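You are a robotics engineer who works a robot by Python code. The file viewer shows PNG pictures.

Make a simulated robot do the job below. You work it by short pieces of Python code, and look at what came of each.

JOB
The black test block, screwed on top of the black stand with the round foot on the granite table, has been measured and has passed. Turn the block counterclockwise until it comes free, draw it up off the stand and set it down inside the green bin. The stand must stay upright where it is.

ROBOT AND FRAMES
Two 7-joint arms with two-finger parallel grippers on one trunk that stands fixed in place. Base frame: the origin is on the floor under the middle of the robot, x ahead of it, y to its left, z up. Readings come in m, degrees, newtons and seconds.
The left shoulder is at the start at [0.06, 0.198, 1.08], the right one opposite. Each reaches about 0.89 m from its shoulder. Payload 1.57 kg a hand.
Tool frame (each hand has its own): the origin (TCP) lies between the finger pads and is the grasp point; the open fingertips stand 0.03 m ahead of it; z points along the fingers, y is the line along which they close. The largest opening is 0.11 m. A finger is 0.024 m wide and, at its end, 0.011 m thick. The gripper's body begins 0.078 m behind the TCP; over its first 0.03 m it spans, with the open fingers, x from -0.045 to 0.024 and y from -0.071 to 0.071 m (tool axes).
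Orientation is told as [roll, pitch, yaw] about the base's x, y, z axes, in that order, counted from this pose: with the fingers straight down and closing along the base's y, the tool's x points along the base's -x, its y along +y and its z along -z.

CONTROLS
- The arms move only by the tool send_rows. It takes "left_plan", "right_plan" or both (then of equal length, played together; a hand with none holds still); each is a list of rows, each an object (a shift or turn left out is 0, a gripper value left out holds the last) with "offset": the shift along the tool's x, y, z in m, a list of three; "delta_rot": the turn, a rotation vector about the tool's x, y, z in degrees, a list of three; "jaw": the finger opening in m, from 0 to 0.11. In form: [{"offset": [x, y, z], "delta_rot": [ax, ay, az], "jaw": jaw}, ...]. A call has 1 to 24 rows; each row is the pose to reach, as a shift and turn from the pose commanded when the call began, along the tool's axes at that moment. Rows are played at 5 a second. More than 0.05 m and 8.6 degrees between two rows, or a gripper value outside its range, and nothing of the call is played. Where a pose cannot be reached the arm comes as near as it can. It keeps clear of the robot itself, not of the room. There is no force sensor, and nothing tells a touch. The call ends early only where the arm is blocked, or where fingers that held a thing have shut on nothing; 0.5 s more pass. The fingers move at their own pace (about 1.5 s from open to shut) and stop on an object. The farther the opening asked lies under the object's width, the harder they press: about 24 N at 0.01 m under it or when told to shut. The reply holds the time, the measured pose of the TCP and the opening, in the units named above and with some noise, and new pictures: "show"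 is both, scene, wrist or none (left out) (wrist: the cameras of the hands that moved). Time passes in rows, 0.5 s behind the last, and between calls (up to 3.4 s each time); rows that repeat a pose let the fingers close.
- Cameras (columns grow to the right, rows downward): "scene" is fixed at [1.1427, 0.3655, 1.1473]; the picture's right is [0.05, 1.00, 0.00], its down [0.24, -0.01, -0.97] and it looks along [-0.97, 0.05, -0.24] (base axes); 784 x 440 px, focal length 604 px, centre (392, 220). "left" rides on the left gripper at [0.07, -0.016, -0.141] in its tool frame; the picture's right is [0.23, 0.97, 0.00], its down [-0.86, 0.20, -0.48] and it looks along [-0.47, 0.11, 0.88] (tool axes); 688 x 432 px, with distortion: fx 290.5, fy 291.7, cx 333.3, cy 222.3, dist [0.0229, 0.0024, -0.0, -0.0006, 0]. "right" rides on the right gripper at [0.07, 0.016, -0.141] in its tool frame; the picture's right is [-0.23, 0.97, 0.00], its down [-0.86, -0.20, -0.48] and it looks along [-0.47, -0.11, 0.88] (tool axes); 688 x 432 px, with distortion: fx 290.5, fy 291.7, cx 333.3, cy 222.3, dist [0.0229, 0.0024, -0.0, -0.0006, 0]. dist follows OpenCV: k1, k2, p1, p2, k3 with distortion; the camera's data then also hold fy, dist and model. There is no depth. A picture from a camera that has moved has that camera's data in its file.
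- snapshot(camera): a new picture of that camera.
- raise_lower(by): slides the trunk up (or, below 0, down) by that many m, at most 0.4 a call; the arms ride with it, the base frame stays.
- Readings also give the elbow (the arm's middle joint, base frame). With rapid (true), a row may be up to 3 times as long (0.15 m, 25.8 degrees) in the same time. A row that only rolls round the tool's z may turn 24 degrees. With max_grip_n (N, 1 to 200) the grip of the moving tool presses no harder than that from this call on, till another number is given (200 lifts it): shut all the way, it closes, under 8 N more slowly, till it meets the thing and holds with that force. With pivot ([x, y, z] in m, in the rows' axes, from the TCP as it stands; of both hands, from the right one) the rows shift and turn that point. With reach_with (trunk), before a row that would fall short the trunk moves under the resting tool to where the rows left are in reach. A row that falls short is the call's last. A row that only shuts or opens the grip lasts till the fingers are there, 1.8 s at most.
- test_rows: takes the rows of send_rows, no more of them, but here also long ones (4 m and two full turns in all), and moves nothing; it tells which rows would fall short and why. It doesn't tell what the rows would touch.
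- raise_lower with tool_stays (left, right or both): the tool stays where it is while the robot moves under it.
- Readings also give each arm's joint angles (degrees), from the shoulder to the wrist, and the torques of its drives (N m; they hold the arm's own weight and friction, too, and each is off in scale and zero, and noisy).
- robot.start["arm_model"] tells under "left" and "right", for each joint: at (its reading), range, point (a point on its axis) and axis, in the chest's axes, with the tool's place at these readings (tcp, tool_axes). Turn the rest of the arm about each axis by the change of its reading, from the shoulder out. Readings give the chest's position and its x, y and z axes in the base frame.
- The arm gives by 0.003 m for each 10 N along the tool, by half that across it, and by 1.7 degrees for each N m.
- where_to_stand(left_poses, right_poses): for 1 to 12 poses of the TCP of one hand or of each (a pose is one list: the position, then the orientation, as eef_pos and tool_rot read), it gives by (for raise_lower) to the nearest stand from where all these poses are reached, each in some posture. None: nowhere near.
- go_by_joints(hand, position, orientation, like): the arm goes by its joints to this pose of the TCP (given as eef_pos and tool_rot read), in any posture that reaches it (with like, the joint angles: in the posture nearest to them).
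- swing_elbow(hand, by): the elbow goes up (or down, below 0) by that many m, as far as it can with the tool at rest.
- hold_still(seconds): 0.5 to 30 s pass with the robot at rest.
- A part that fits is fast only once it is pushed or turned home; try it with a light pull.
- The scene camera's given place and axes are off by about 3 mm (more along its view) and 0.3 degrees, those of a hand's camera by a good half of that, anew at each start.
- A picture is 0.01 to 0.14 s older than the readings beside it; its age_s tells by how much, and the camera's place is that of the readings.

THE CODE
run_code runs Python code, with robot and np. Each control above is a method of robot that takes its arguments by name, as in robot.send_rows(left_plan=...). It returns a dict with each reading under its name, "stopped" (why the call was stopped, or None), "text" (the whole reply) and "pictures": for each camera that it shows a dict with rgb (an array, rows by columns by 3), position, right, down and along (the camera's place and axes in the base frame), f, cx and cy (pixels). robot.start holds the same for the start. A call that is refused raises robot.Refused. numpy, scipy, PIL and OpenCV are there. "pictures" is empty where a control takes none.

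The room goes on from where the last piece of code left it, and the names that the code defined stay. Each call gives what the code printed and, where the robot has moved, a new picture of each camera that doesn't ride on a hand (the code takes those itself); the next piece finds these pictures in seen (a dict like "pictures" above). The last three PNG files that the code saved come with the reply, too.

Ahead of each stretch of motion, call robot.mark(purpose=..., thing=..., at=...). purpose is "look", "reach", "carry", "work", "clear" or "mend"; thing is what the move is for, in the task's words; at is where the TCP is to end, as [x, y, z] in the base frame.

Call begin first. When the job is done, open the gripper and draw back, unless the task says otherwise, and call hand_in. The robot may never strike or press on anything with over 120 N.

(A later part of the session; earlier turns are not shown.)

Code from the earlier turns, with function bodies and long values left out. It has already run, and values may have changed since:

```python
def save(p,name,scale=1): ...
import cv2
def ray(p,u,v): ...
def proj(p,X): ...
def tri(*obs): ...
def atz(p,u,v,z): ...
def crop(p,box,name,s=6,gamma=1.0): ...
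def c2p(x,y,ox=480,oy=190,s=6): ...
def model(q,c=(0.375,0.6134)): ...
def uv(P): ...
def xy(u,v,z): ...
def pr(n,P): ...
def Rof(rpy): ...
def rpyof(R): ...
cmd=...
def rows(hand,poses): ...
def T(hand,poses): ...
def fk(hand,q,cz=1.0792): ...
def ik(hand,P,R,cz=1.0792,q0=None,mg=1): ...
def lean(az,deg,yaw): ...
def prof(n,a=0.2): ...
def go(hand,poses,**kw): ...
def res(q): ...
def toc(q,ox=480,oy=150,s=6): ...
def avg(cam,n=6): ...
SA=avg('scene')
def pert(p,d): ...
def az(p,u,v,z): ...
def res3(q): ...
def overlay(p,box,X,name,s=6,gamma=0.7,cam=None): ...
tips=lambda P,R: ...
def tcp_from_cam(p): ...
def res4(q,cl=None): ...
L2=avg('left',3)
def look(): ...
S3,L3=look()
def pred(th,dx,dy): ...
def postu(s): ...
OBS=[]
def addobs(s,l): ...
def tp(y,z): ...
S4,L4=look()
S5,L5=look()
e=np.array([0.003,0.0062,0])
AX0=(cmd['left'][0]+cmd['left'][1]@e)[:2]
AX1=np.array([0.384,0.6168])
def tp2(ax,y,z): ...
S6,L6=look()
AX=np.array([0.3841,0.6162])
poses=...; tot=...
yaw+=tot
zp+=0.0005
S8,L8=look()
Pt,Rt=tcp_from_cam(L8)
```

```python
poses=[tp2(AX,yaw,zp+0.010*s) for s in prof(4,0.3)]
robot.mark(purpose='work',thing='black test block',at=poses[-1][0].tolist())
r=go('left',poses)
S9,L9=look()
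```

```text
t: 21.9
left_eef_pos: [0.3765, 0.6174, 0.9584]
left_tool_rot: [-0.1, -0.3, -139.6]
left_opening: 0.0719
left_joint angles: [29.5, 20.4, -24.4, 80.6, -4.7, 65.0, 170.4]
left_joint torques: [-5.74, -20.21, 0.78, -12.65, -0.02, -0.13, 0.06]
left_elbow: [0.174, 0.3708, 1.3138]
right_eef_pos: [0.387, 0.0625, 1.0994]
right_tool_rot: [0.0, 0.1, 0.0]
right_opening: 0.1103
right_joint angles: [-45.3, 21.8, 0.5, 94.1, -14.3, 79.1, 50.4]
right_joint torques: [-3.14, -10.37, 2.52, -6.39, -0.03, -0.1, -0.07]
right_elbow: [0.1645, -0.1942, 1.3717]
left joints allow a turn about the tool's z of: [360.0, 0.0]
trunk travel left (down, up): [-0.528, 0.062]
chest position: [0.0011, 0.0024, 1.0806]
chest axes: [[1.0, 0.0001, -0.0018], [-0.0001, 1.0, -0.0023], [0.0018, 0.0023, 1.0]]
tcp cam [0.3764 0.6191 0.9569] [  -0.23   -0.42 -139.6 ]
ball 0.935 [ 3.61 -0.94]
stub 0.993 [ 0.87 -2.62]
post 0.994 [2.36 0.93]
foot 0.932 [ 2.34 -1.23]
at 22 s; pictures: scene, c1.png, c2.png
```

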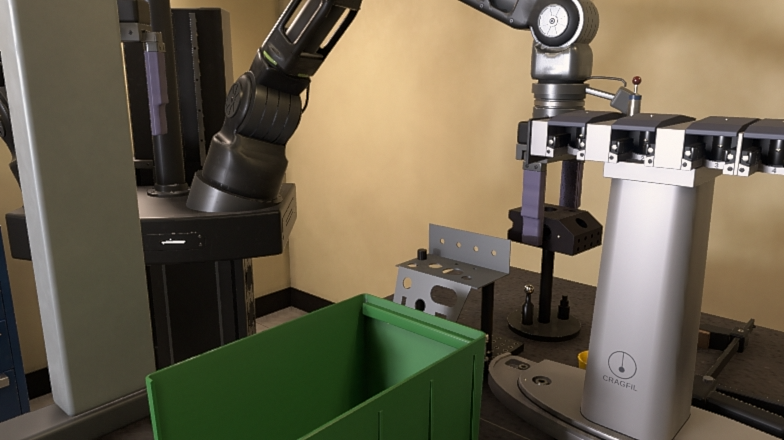

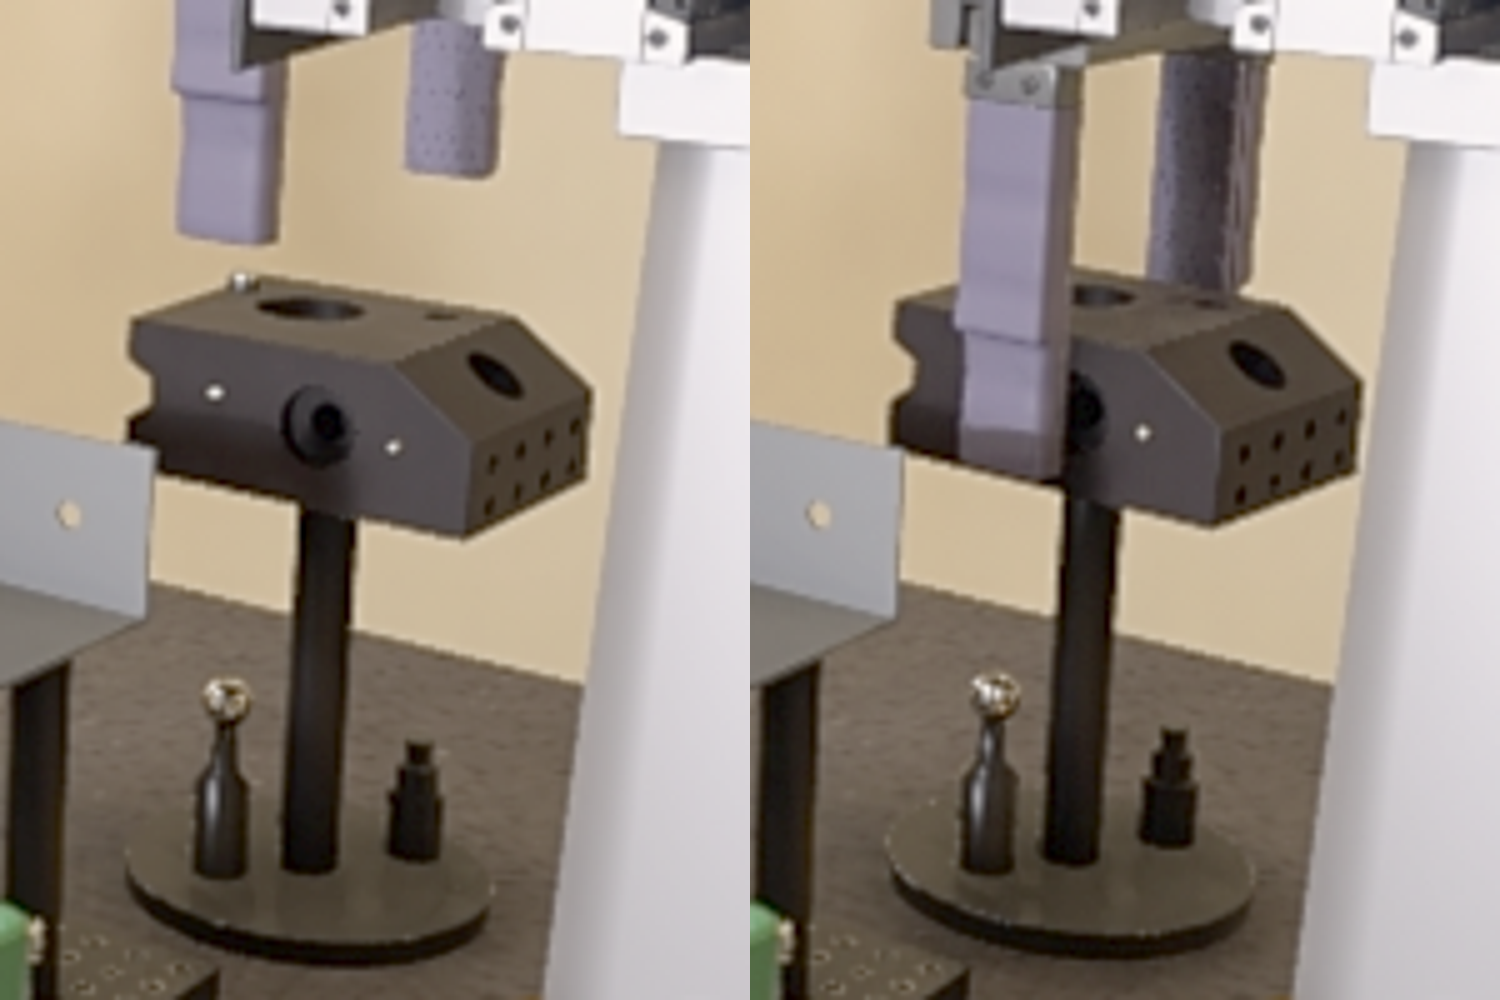

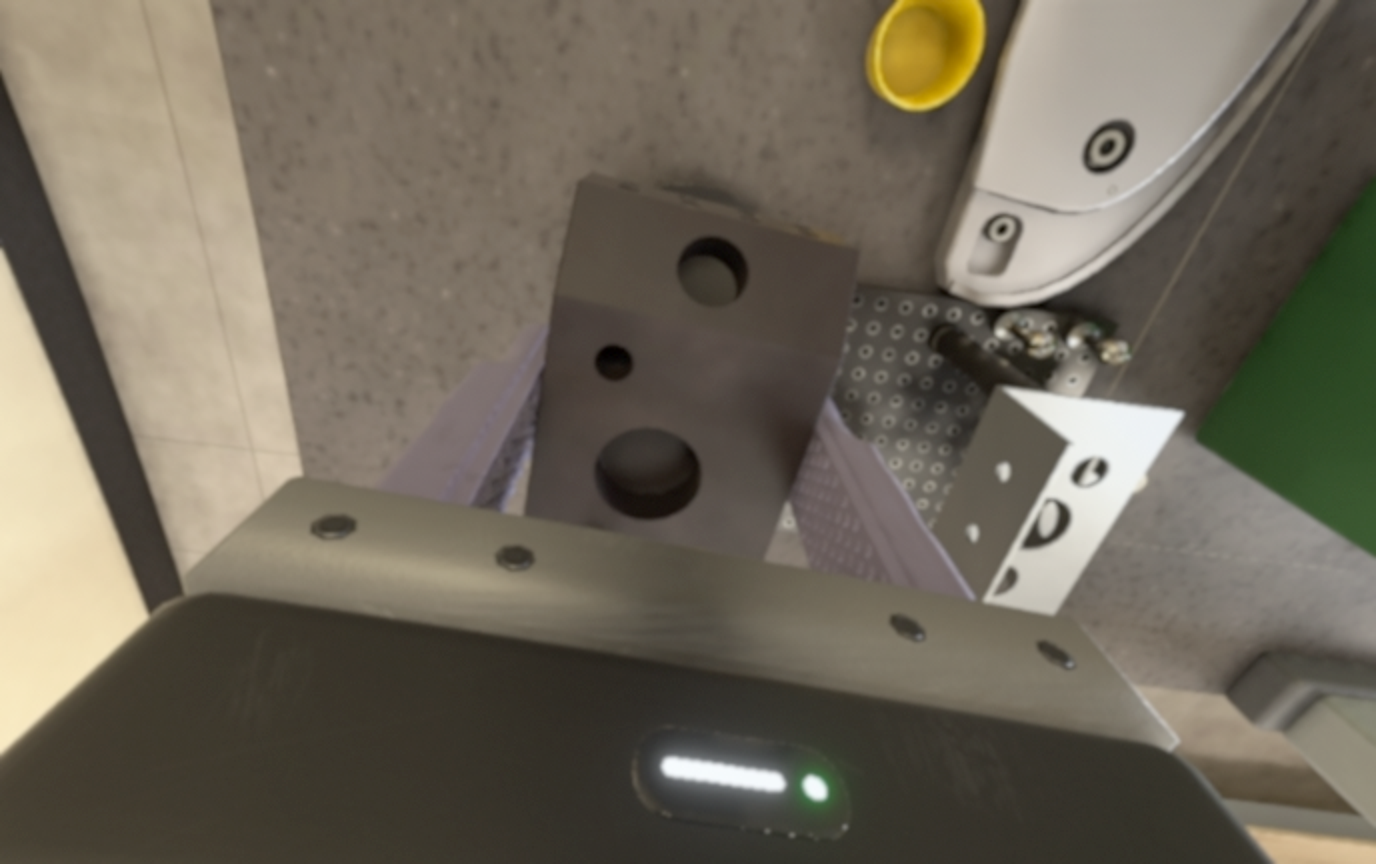

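```python
poses=[tp2(AX,yaw,z) for z in (0.959,0.955,0.953)]
poses.append((poses[-1][0],poses[-1][1],0.105))
robot.mark(purpose='work',thing='black test block',at=poses[-1][0].tolist())
r=go('left',poses)
S10,L10=look()
def rewind_rows(ang=360):
    H=0.055
    L=[(0.012,0),(0.035,3),(H,11)]+[(H,a) for a in 11+(ang-22)*np.cumsum([16]+[23.6]*13+[16])/(32+23.6*13)]+[(0.04,ang-3),(0.02,ang),(0.006,ang),(0,ang)]
    out=[{'offset':[0,0,-float(h)],'delta_rot':[0,0,float(a)]} for h,a in L]
    out[-2]['jaw']=0.098;out[-1]['jaw']=0.09
    out.append({**out[-1],'jaw':0.0})
    return out
print(robot.test_rows(left_plan=rewind_rows())['text'])
```

```text
t: 23.3
left_eef_pos: [0.3764, 0.6174, 0.9548]
left_tool_rot: [-0.2, -0.3, -139.8]
left_opening: 0.1052
left_joint angles: [31.7, 20.6, -21.6, 80.5, -5.7, 64.7, 170.9]
left_joint torques: [-4.04, -13.62, 0.12, -8.11, -0.11, 0.03, 0.08]
left_elbow: [0.1684, 0.3723, 1.3095]
right_eef_pos: [0.3869, 0.0622, 1.0991]
right_tool_rot: [0.0, 0.1, 0.0]
right_opening: 0.1103
right_joint angles: [-45.3, 22.0, 0.5, 93.9, -14.3, 79.2, 50.5]
right_joint torques: [-3.23, -10.19, 2.38, -6.86, -0.05, -0.02, -0.05]
right_elbow: [0.1659, -0.195, 1.3717]
left joints allow a turn about the tool's z of: [360.0, 0.0]
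trunk travel left (down, up): [-0.528, 0.062]
chest position: [0.0007, 0.0017, 1.0801]
chest axes: [[1.0, 0.0, -0.0012], [0.0, 1.0, -0.0015], [0.0012, 0.0015, 1.0]]
tcp cam [0.3772 0.6188 0.9551] [-1.2000e-01 -2.5000e-01 -1.3977e+02]
ball 0.97 [3.89 1.21]
stub 0.994 [ 1.31 -0.51]
post 0.995 [2.73 1.01]
foot 0.959 [2.44 0.33]
every row is in reach
at 23 s; pictures: scene, c1.png, c2.png
```

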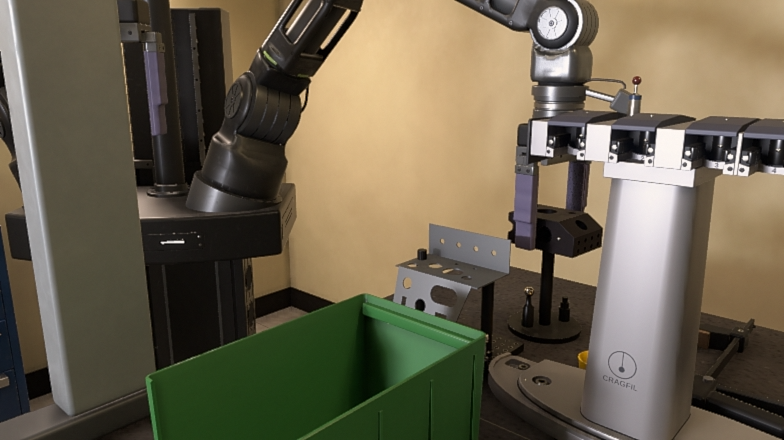

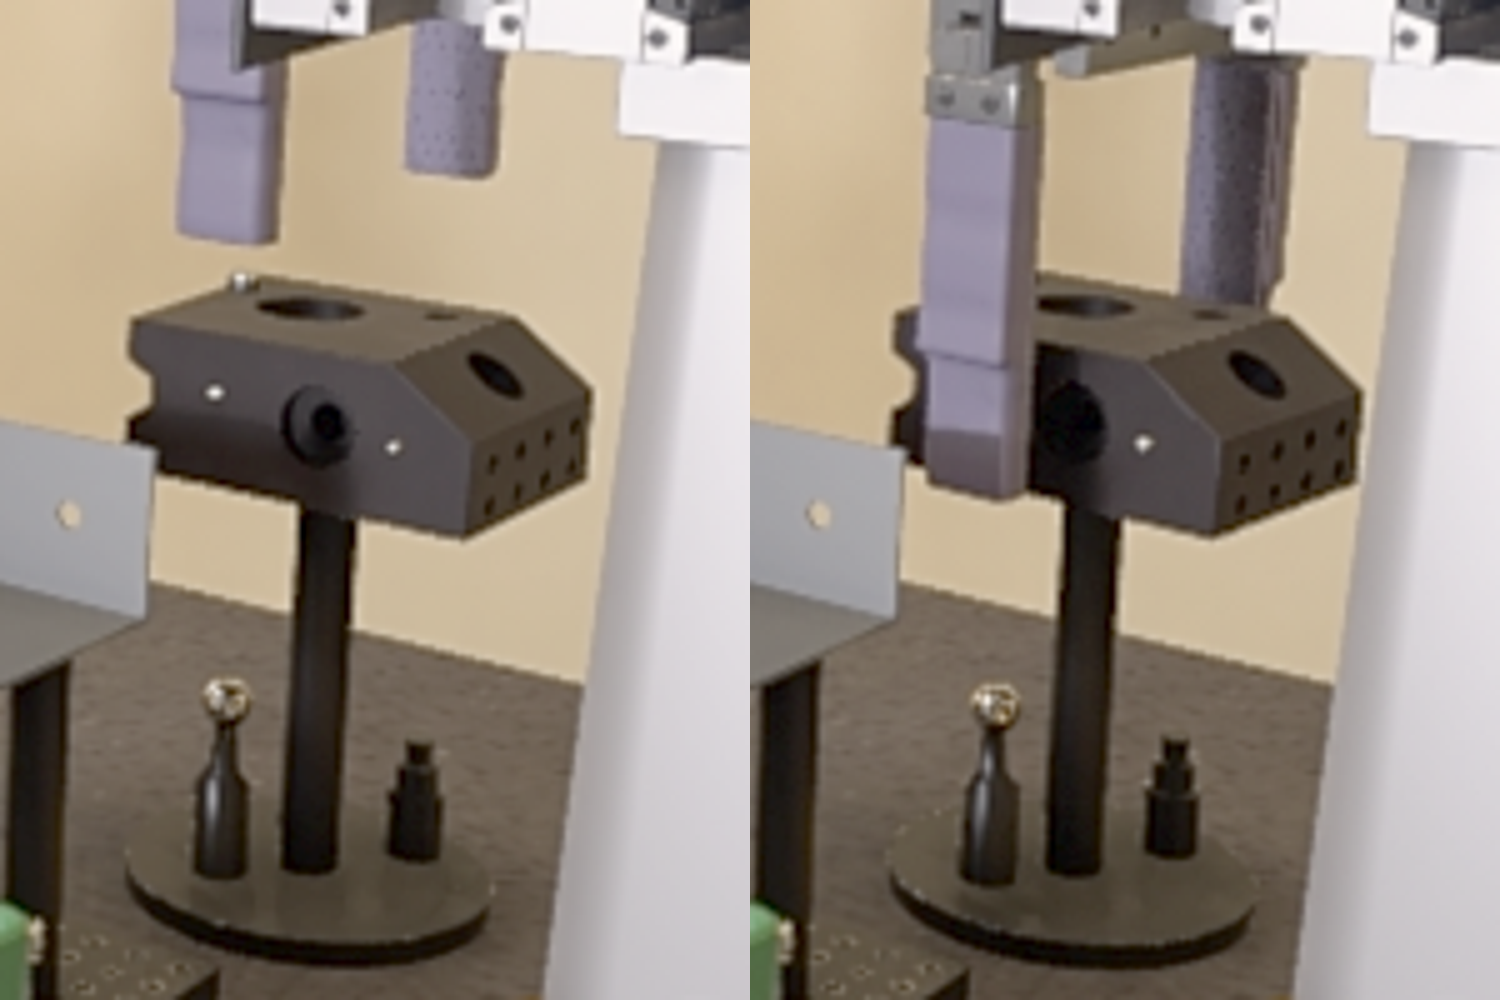

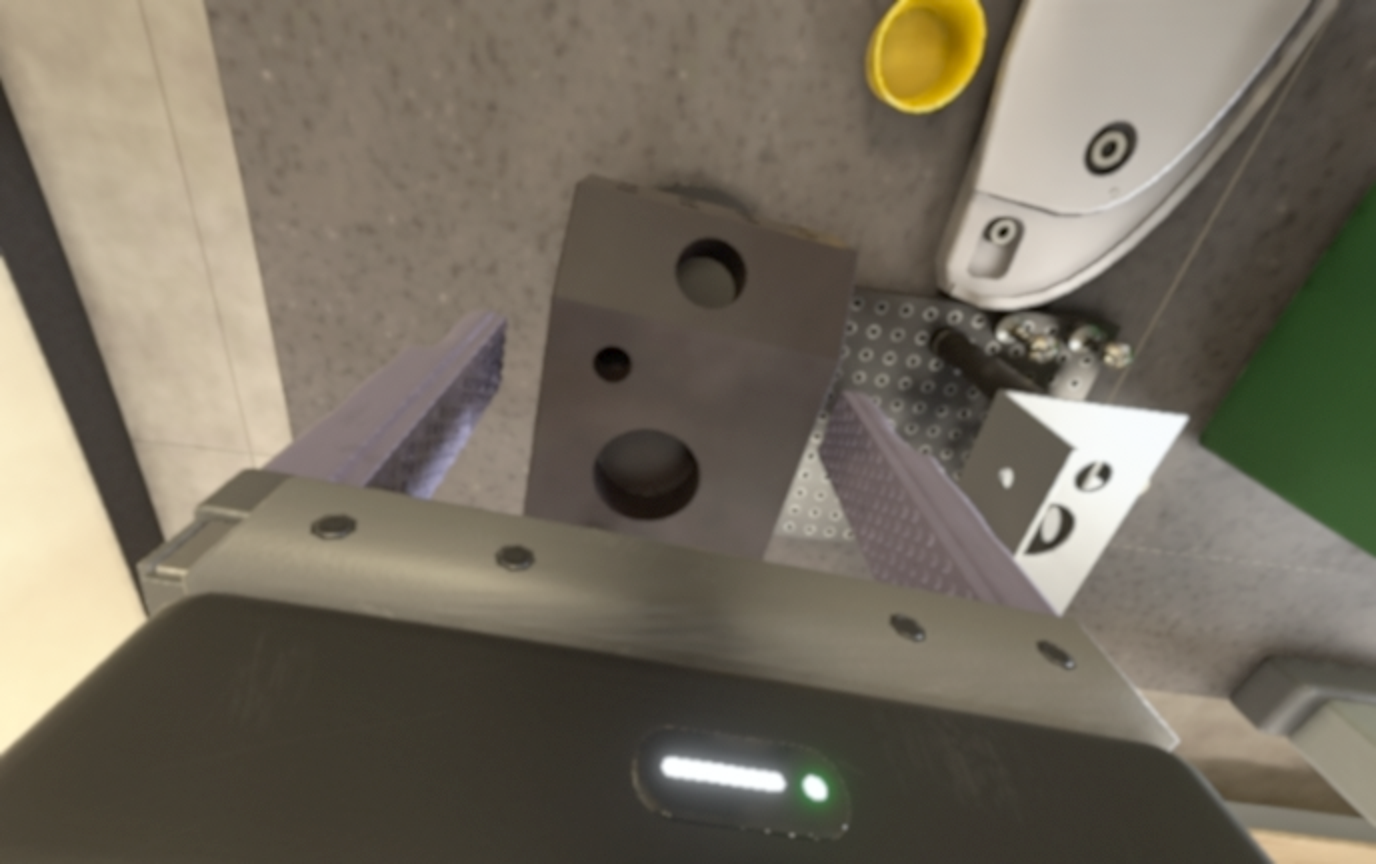

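```python
robot.mark(purpose='reach',thing='black test block',at=cmd['left'][0].tolist())
r=robot.send_rows(left_plan=rewind_rows());print(r['text'],r['stopped']);yaw-=360
S11,L11=look()
def blockin(l):
    A=L2['rgb'].mean(2).astype(np.float32);B=l['rgb'].mean(2).astype(np.float32)
    for n,b in dict(small=(292,168,322,196),big=(292,208,356,262)).items():
        W=np.array([[1,0,b[0]],[0,1,b[1]]],np.float32)
        cc,W=cv2.findTransformECC(A[b[1]:b[3],b[0]:b[2]],B,W,cv2.MOTION_TRANSLATION,(3,50,1e-5),None,5);print(n,round(cc,3),(W[:,2]-b[:2]).round(2))
blockin(L11);addobs(S11,L11)
```

```text
t: 29.3
left_eef_pos: [0.3769, 0.6173, 0.9512]
left_tool_rot: [-0.1, -0.2, -139.9]
left_opening: 0.0719
left_joint angles: [80.1, 24.5, 43.9, 80.9, -34.1, 70.1, -171.8]
left_joint torques: [-4.26, -14.92, 4.53, -7.09, 0.15, -0.66, 0.06]
left_elbow: [0.1135, 0.4268, 1.2869]
right_eef_pos: [0.3866, 0.0622, 1.0993]
right_tool_rot: [0.0, 0.1, 0.0]
right_opening: 0.1103
right_joint angles: [-45.3, 22.1, 0.5, 93.8, -14.3, 79.2, 50.4]
right_joint torques: [-3.3, -9.93, 2.45, -6.74, -0.02, -0.02, -0.03]
right_elbow: [0.1653, -0.1911, 1.3734]
left joints allow a turn about the tool's z of: [0.0, -360.0]
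trunk travel left (down, up): [-0.528, 0.062]
chest position: [-0.0, 0.0021, 1.0799]
chest axes: [[1.0, 0.0001, -0.0008], [-0.0001, 1.0, -0.0015], [0.0008, 0.0015, 1.0]] None
tcp cam [0.3755 0.6185 0.9528] [  -0.     -0.17 -139.87]
ball 0.974 [3.86 1.18]
stub 0.994 [ 1.35 -0.5 ]
post 0.995 [2.75 0.93]
foot 0.959 [2.4  0.36]
small 0.997 [-0.   -0.02]
big 0.997 [0.23 0.59]
[ 0.852 -0.524] 1.02
at 29 s; pictures: scene, c1.png, c2.png
```

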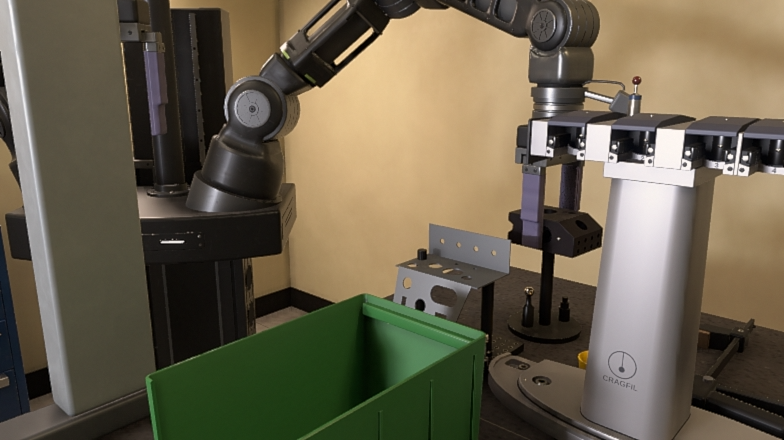

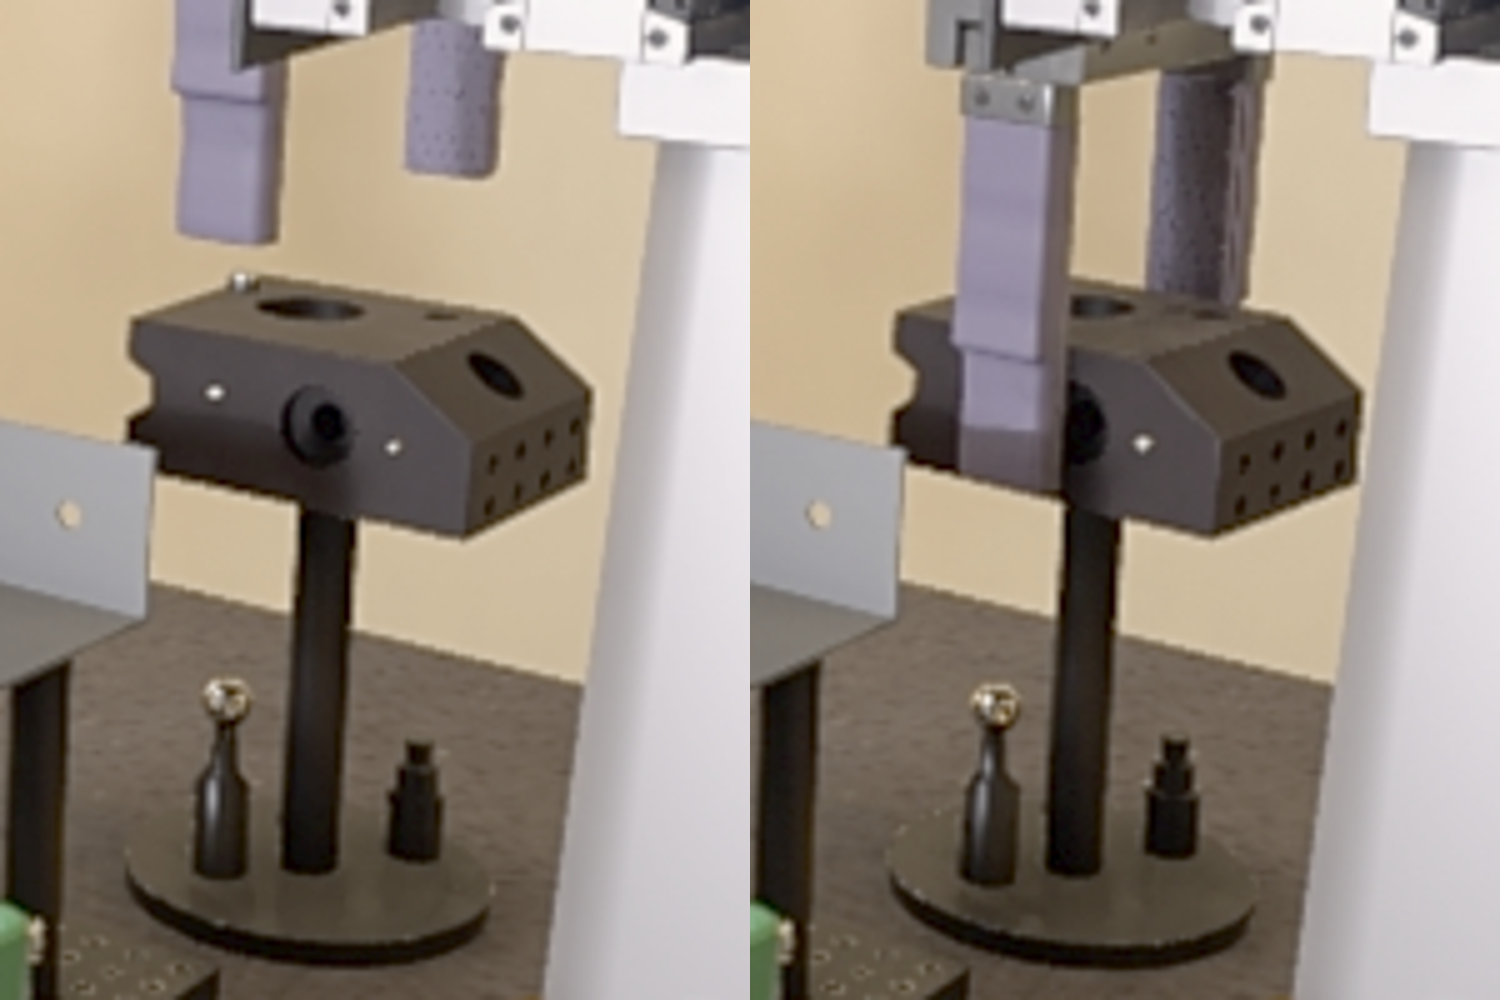

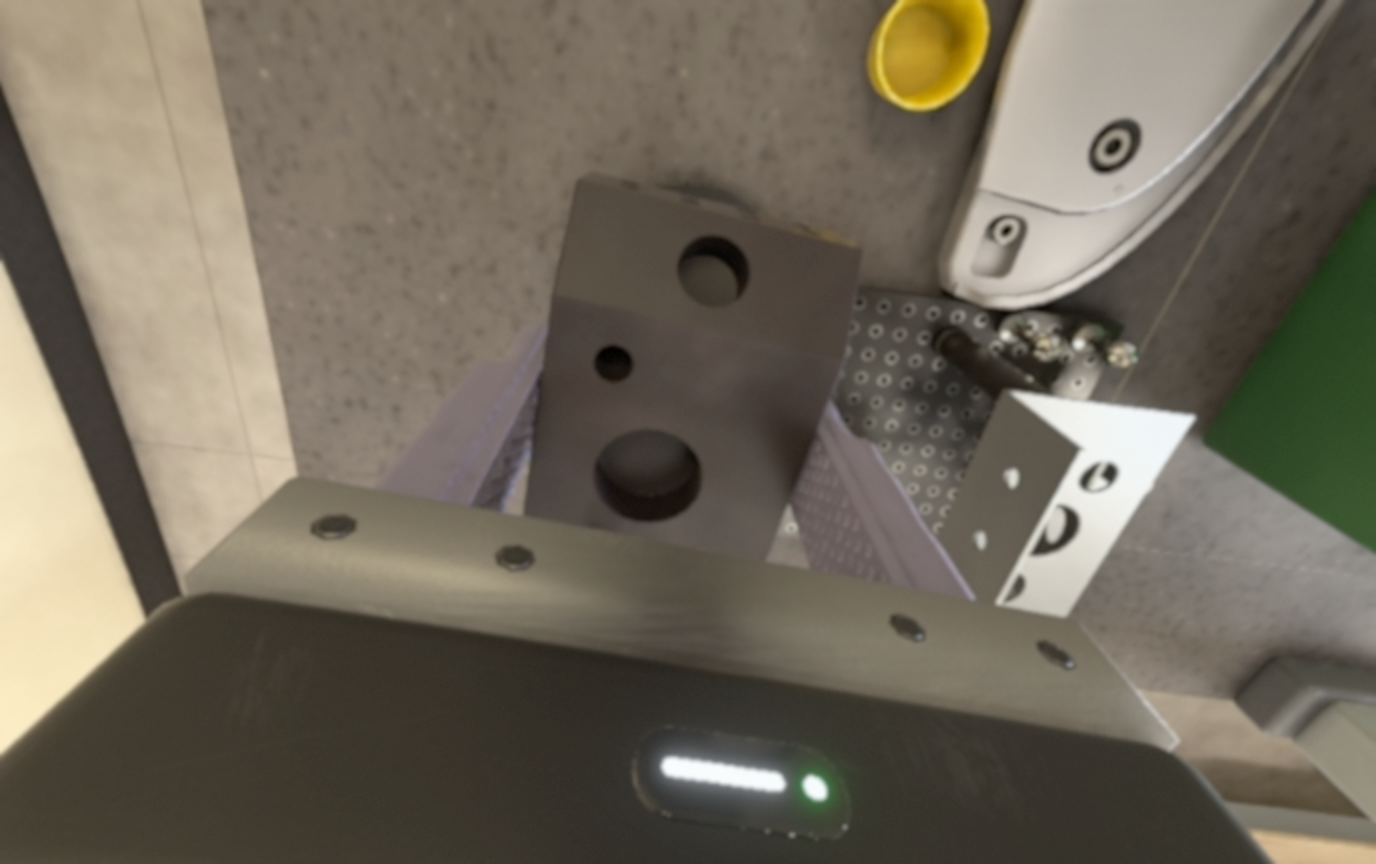

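```python
def standpx(s):
    o={}
    for n,b in dict(ball=(517,296,534,326),stub=(555,296,572,324)).items():
        A=SA['rgb'].mean(2).astype(np.float32);B=s['rgb'].mean(2).astype(np.float32)
        W=np.array([[1,0,b[0]+2],[0,1,b[1]]],np.float32)
        cc,W=cv2.findTransformECC(A[b[1]:b[3],b[0]:b[2]],B,W,cv2.MOTION_TRANSLATION,(3,50,1e-5),None,3);o[n]=W[:,2]-b[:2]
    return np.r_[o['ball'],o['stub']]
ref=standpx(S11);print(ref)
zp=0.951
robot.mark(purpose='work',thing='black test block',at=tp2(AX,yaw+360,zp)[0].tolist())
poses=[tp2(AX,yaw+1,zp)]+[tp2(AX,yaw+1+184*s,zp) for s in prof(23,0.05)]
r=go('left',poses);yaw+=185
S12,L12=look();now=standpx(S12);print(now)
if r['stopped'] is None and np.abs(now-ref).max()<1.2:
    poses=[tp2(AX,yaw+175*s,zp+0.0005*s) for s in prof(22,0.05)]
    r=go('left',poses);yaw+=175;zp+=0.0005
    S13,L13=look();print(standpx(S13));blockin(L13)
```

```text
[ 3.86566162  0.60992432  1.35272217 -0.49960327]
t: 34.5
left_eef_pos: [0.3887, 0.6126, 0.9546]
left_tool_rot: [0.1, -0.1, 45.7]
left_opening: 0.0719
left_joint angles: [59.4, 21.1, 17.1, 79.7, -22.2, 67.0, 8.0]
left_joint torques: [-4.67, -14.41, 2.99, -5.36, 0.42, 0.28, 0.17]
left_elbow: [0.1439, 0.4033, 1.2985]
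right_eef_pos: [0.3869, 0.0624, 1.0992]
right_tool_rot: [0.0, 0.1, 0.0]
right_opening: 0.1103
right_joint angles: [-45.3, 22.0, 0.5, 93.8, -14.3, 79.2, 50.4]
right_joint torques: [-3.28, -10.41, 2.45, -6.75, -0.03, 0.07, -0.07]
right_elbow: [0.1653, -0.1911, 1.3734]
left joints allow a turn about the tool's z of: [190.0, -170.0]
trunk travel left (down, up): [-0.528, 0.062]
chest position: [0.0003, 0.0024, 1.0796]
chest axes: [[1.0, 0.0, -0.001], [0.0, 1.0, -0.0018], [0.001, 0.0018, 1.0]]
tcp cam [0.3915 0.6139 0.9537] [ 0.08 -0.12 45.65]
ball 0.969 [3.9 1.1]
stub 0.994 [ 1.28 -0.56]
post 0.994 [2.7  0.94]
foot 0.96 [2.49 0.36]
[ 3.82012939  0.4954834   1.25750732 -0.55636597]
t: 39.2
left_eef_pos: [0.3769, 0.6176, 0.9548]
left_tool_rot: [0.0, 0.0, -139.6]
left_opening: 0.0719
left_joint angles: [36.8, 20.0, -14.8, 80.7, -8.6, 64.6, 172.9]
left_joint torques: [-4.78, -12.45, 1.22, -7.87, 0.53, -0.57, 0.12]
left_elbow: [0.1655, 0.3783, 1.31]
right_eef_pos: [0.3867, 0.062, 1.0991]
right_tool_rot: [0.0, 0.1, 0.0]
right_opening: 0.1103
right_joint angles: [-45.3, 22.1, 0.5, 93.8, -14.3, 79.2, 50.5]
right_joint torques: [-3.35, -10.4, 2.64, -6.9, 0.0, 0.11, -0.09]
right_elbow: [0.1653, -0.1911, 1.3734]
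left joints allow a turn about the tool's z of: [360.0, 0.0]
trunk travel left (down, up): [-0.528, 0.062]
chest position: [0.0001, 0.0017, 1.08]
chest axes: [[1.0, 0.0001, -0.0009], [-0.0001, 1.0, -0.0011], [0.0009, 0.0011, 1.0]]
tcp cam [0.3757 0.6184 0.9546] [ 0.0000e+00 -1.1000e-01 -1.3963e+02]
ball 0.964 [3.85 1.22]
stub 0.994 [ 1.2 -0.5]
post 0.994 [2.63 1.02]
foot 0.96 [2.41 0.36]
[ 3.74822998  0.55477905  1.20288086 -0.48348999]
small 0.997 [-0.01 -0.  ]
big 0.997 [0.27 0.6 ]
at 39 s; pictures: scene, c1.png, c2.png
```

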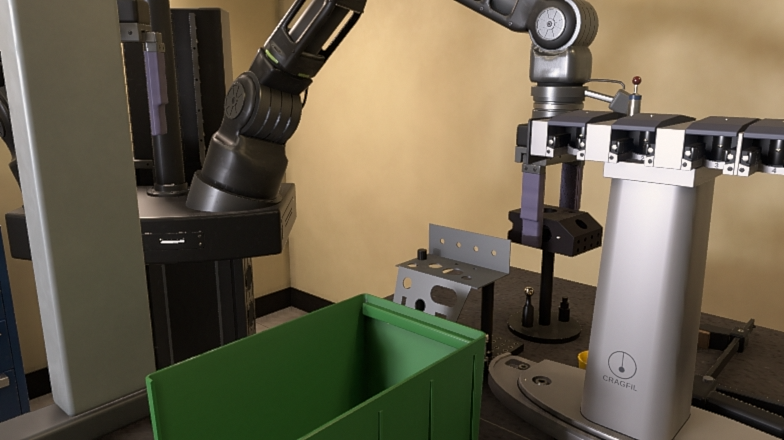

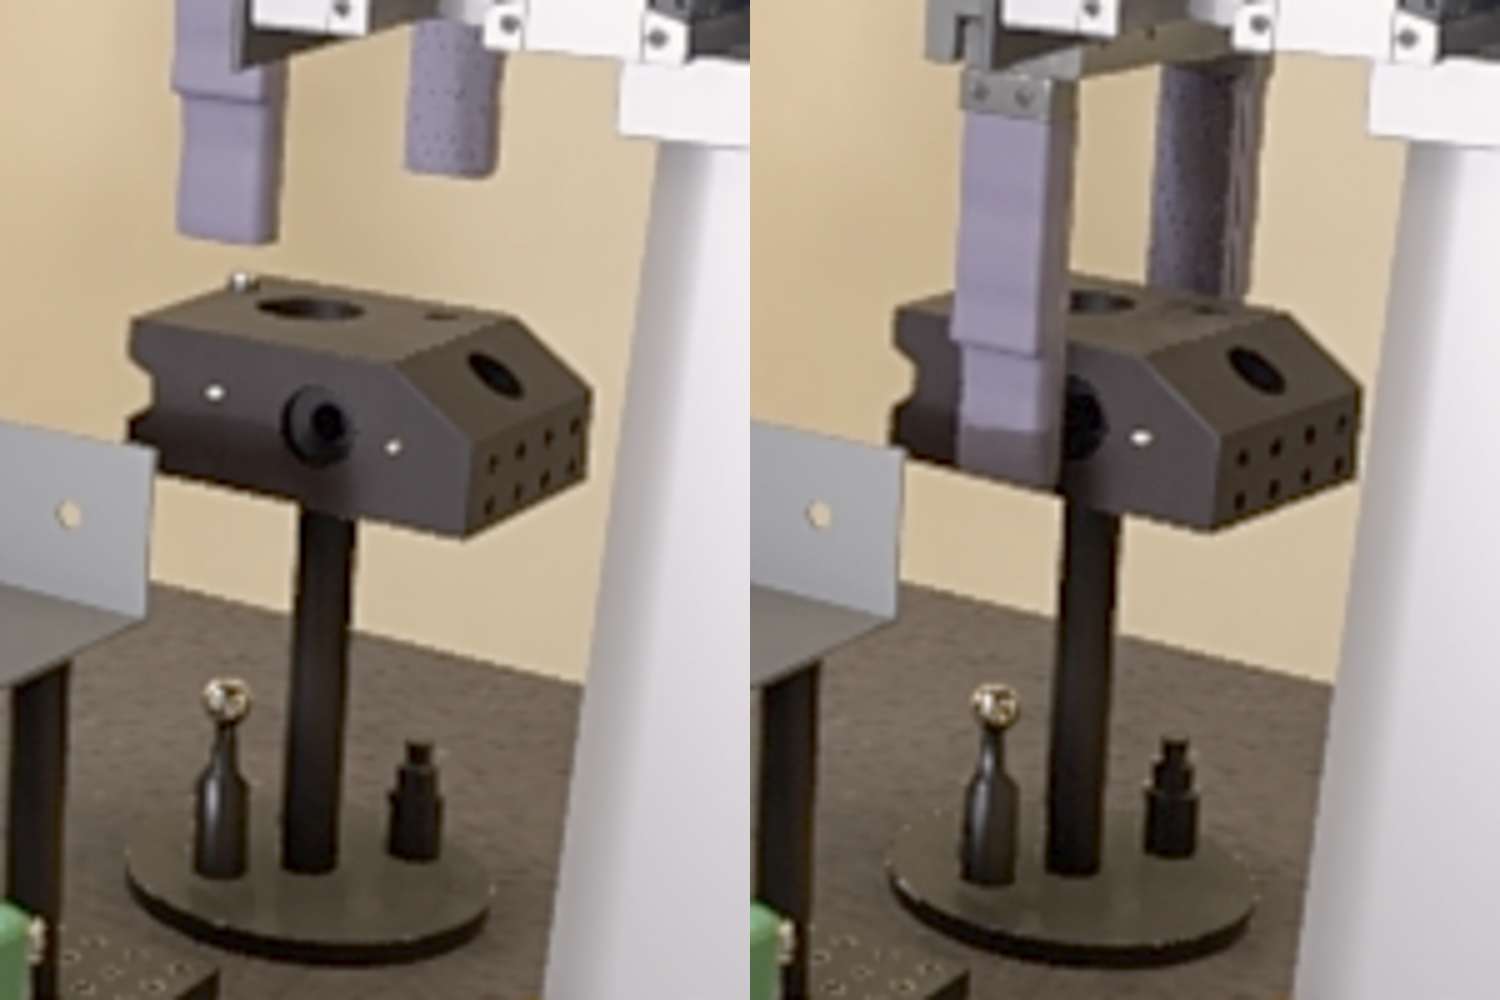

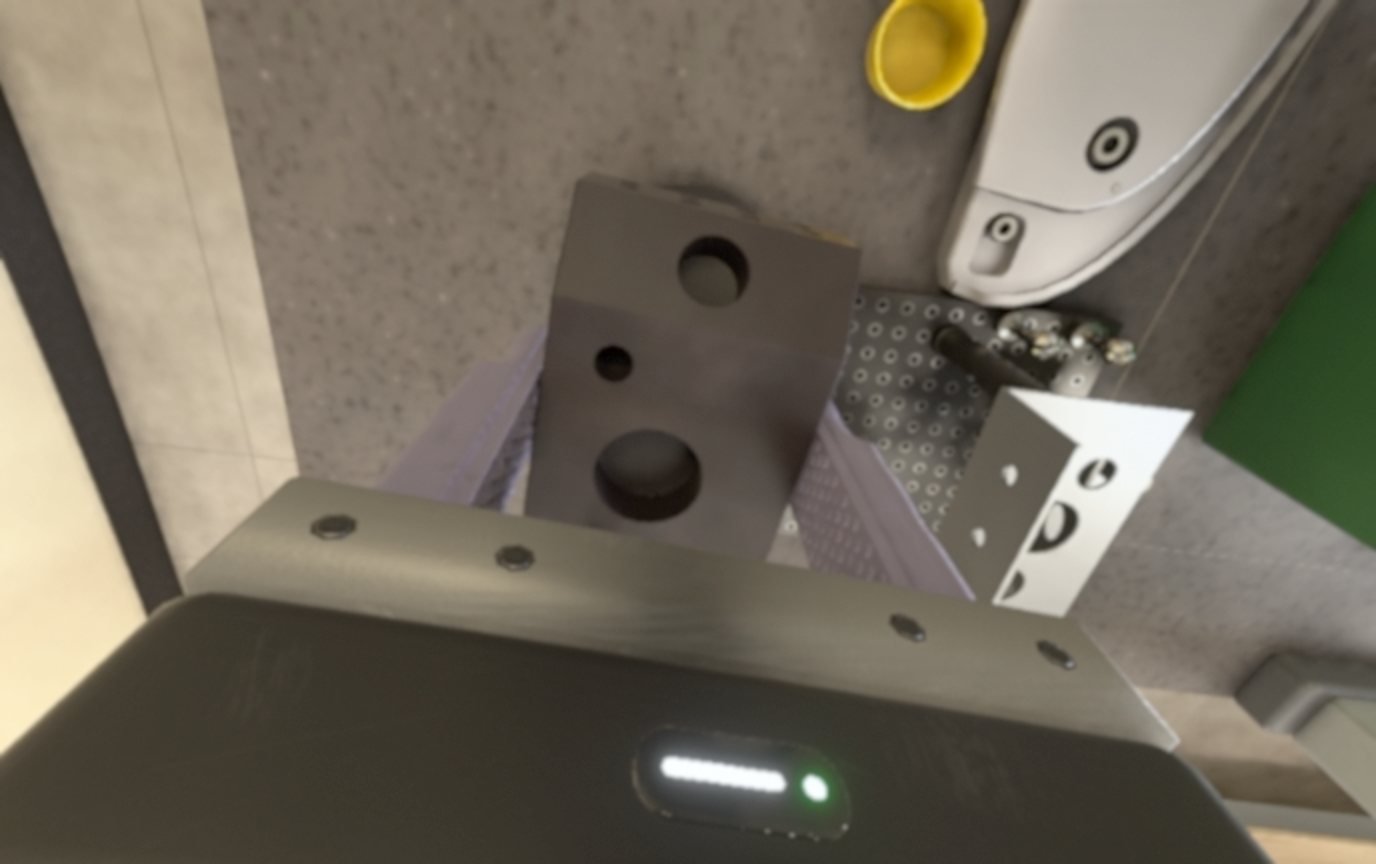

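```python
def rise(a,b_):
    A=a['rgb'].mean(2).astype(np.float32);B=b_['rgb'].mean(2).astype(np.float32)
    for n,b in dict(top=(582,210,598,228),bot=(555,247,598,262),left=(505,205,518,232),face=(555,232,600,252)).items():
        W=np.array([[1,0,b[0]],[0,1,b[1]]],np.float32)
        cc,W=cv2.findTransformECC(A[b[1]:b[3],b[0]:b[2]],B,W,cv2.MOTION_TRANSLATION,(3,50,1e-5),None,3);d=W[:,2]-b[:2];print(n,round(cc,3),d.round(2),'mm',round(-d[1]/0.77,2))
rise(S11,S13);rise(S8,S10);rise(S8,S13)
```

```text
top 0.999 [-0.17 -0.92] mm 1.19
bot 0.999 [ 0.08 -0.93] mm 1.21
left 0.999 [-0.1 -1. ] mm 1.3
face 0.991 [-0.29 -0.92] mm 1.2
top 0.984 [0.71 0.29] mm -0.38
bot 0.998 [ 0.3  -0.39] mm 0.51
left 0.866 [-0.98 -0.18] mm 0.23
face 0.986 [ 0.37 -0.55] mm 0.72
top 0.999 [-0.22 -1.2 ] mm 1.55
bot 0.999 [ 0.24 -1.25] mm 1.63
left 0.999 [ 0.07 -1.11] mm 1.45
face 0.992 [ 0.15 -1.32] mm 1.72
at 39 s; pictures: none, as the robot has not moved
```

```python
poses=[tp2(AX,yaw,zp+0.0105*s) for s in prof(4,0.3)]
robot.mark(purpose='work',thing='black test block',at=poses[-1][0].tolist())
r=go('left',poses)
S14,L14=look();print(standpx(S14));rise(S13,S14)
```

```text
t: 40.5
left_eef_pos: [0.3758, 0.6167, 0.959]
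left_tool_rot: [-0.1, -0.3, -139.8]
left_opening: 0.0719
left_joint angles: [36.4, 19.5, -14.9, 80.5, -8.8, 65.6, 173.0]
left_joint torques: [-5.24, -20.59, 1.21, -13.02, -0.03, -0.04, 0.07]
left_elbow: [0.1641, 0.38, 1.31]
right_eef_pos: [0.3871, 0.0626, 1.0994]
right_tool_rot: [0.0, 0.1, 0.0]
right_opening: 0.1103
right_joint angles: [-45.3, 21.8, 0.6, 94.0, -14.3, 79.1, 50.4]
right_joint torques: [-3.38, -9.68, 2.42, -6.57, -0.03, -0.03, -0.05]
right_elbow: [0.1655, -0.1921, 1.3698]
left joints allow a turn about the tool's z of: [360.0, 0.0]
trunk travel left (down, up): [-0.528, 0.062]
chest position: [0.0021, 0.0026, 1.08]
chest axes: [[1.0, -0.0001, -0.0018], [0.0001, 1.0, -0.0024], [0.0018, 0.0024, 1.0]]
tcp cam [0.3764 0.619  0.961 ] [-5.000e-02 -4.800e-01 -1.397e+02]
ball 0.923 [ 3.36 -2.3 ]
stub 0.991 [ 0.9  -4.01]
post 0.994 [2.25 0.89]
foot 0.812 [ 2.32 -2.16]
[ 3.4276123  -2.27890015  0.89135742 -4.0078125 ]
top 0.998 [ 0.18 -3.71] mm 4.82
bot 0.998 [ 0.32 -3.73] mm 4.84
left 0.998 [-0.08 -3.84] mm 4.98
face 0.994 [ 0.31 -3.87] mm 5.03
at 41 s; pictures: scene, c1.png, c2.png
```

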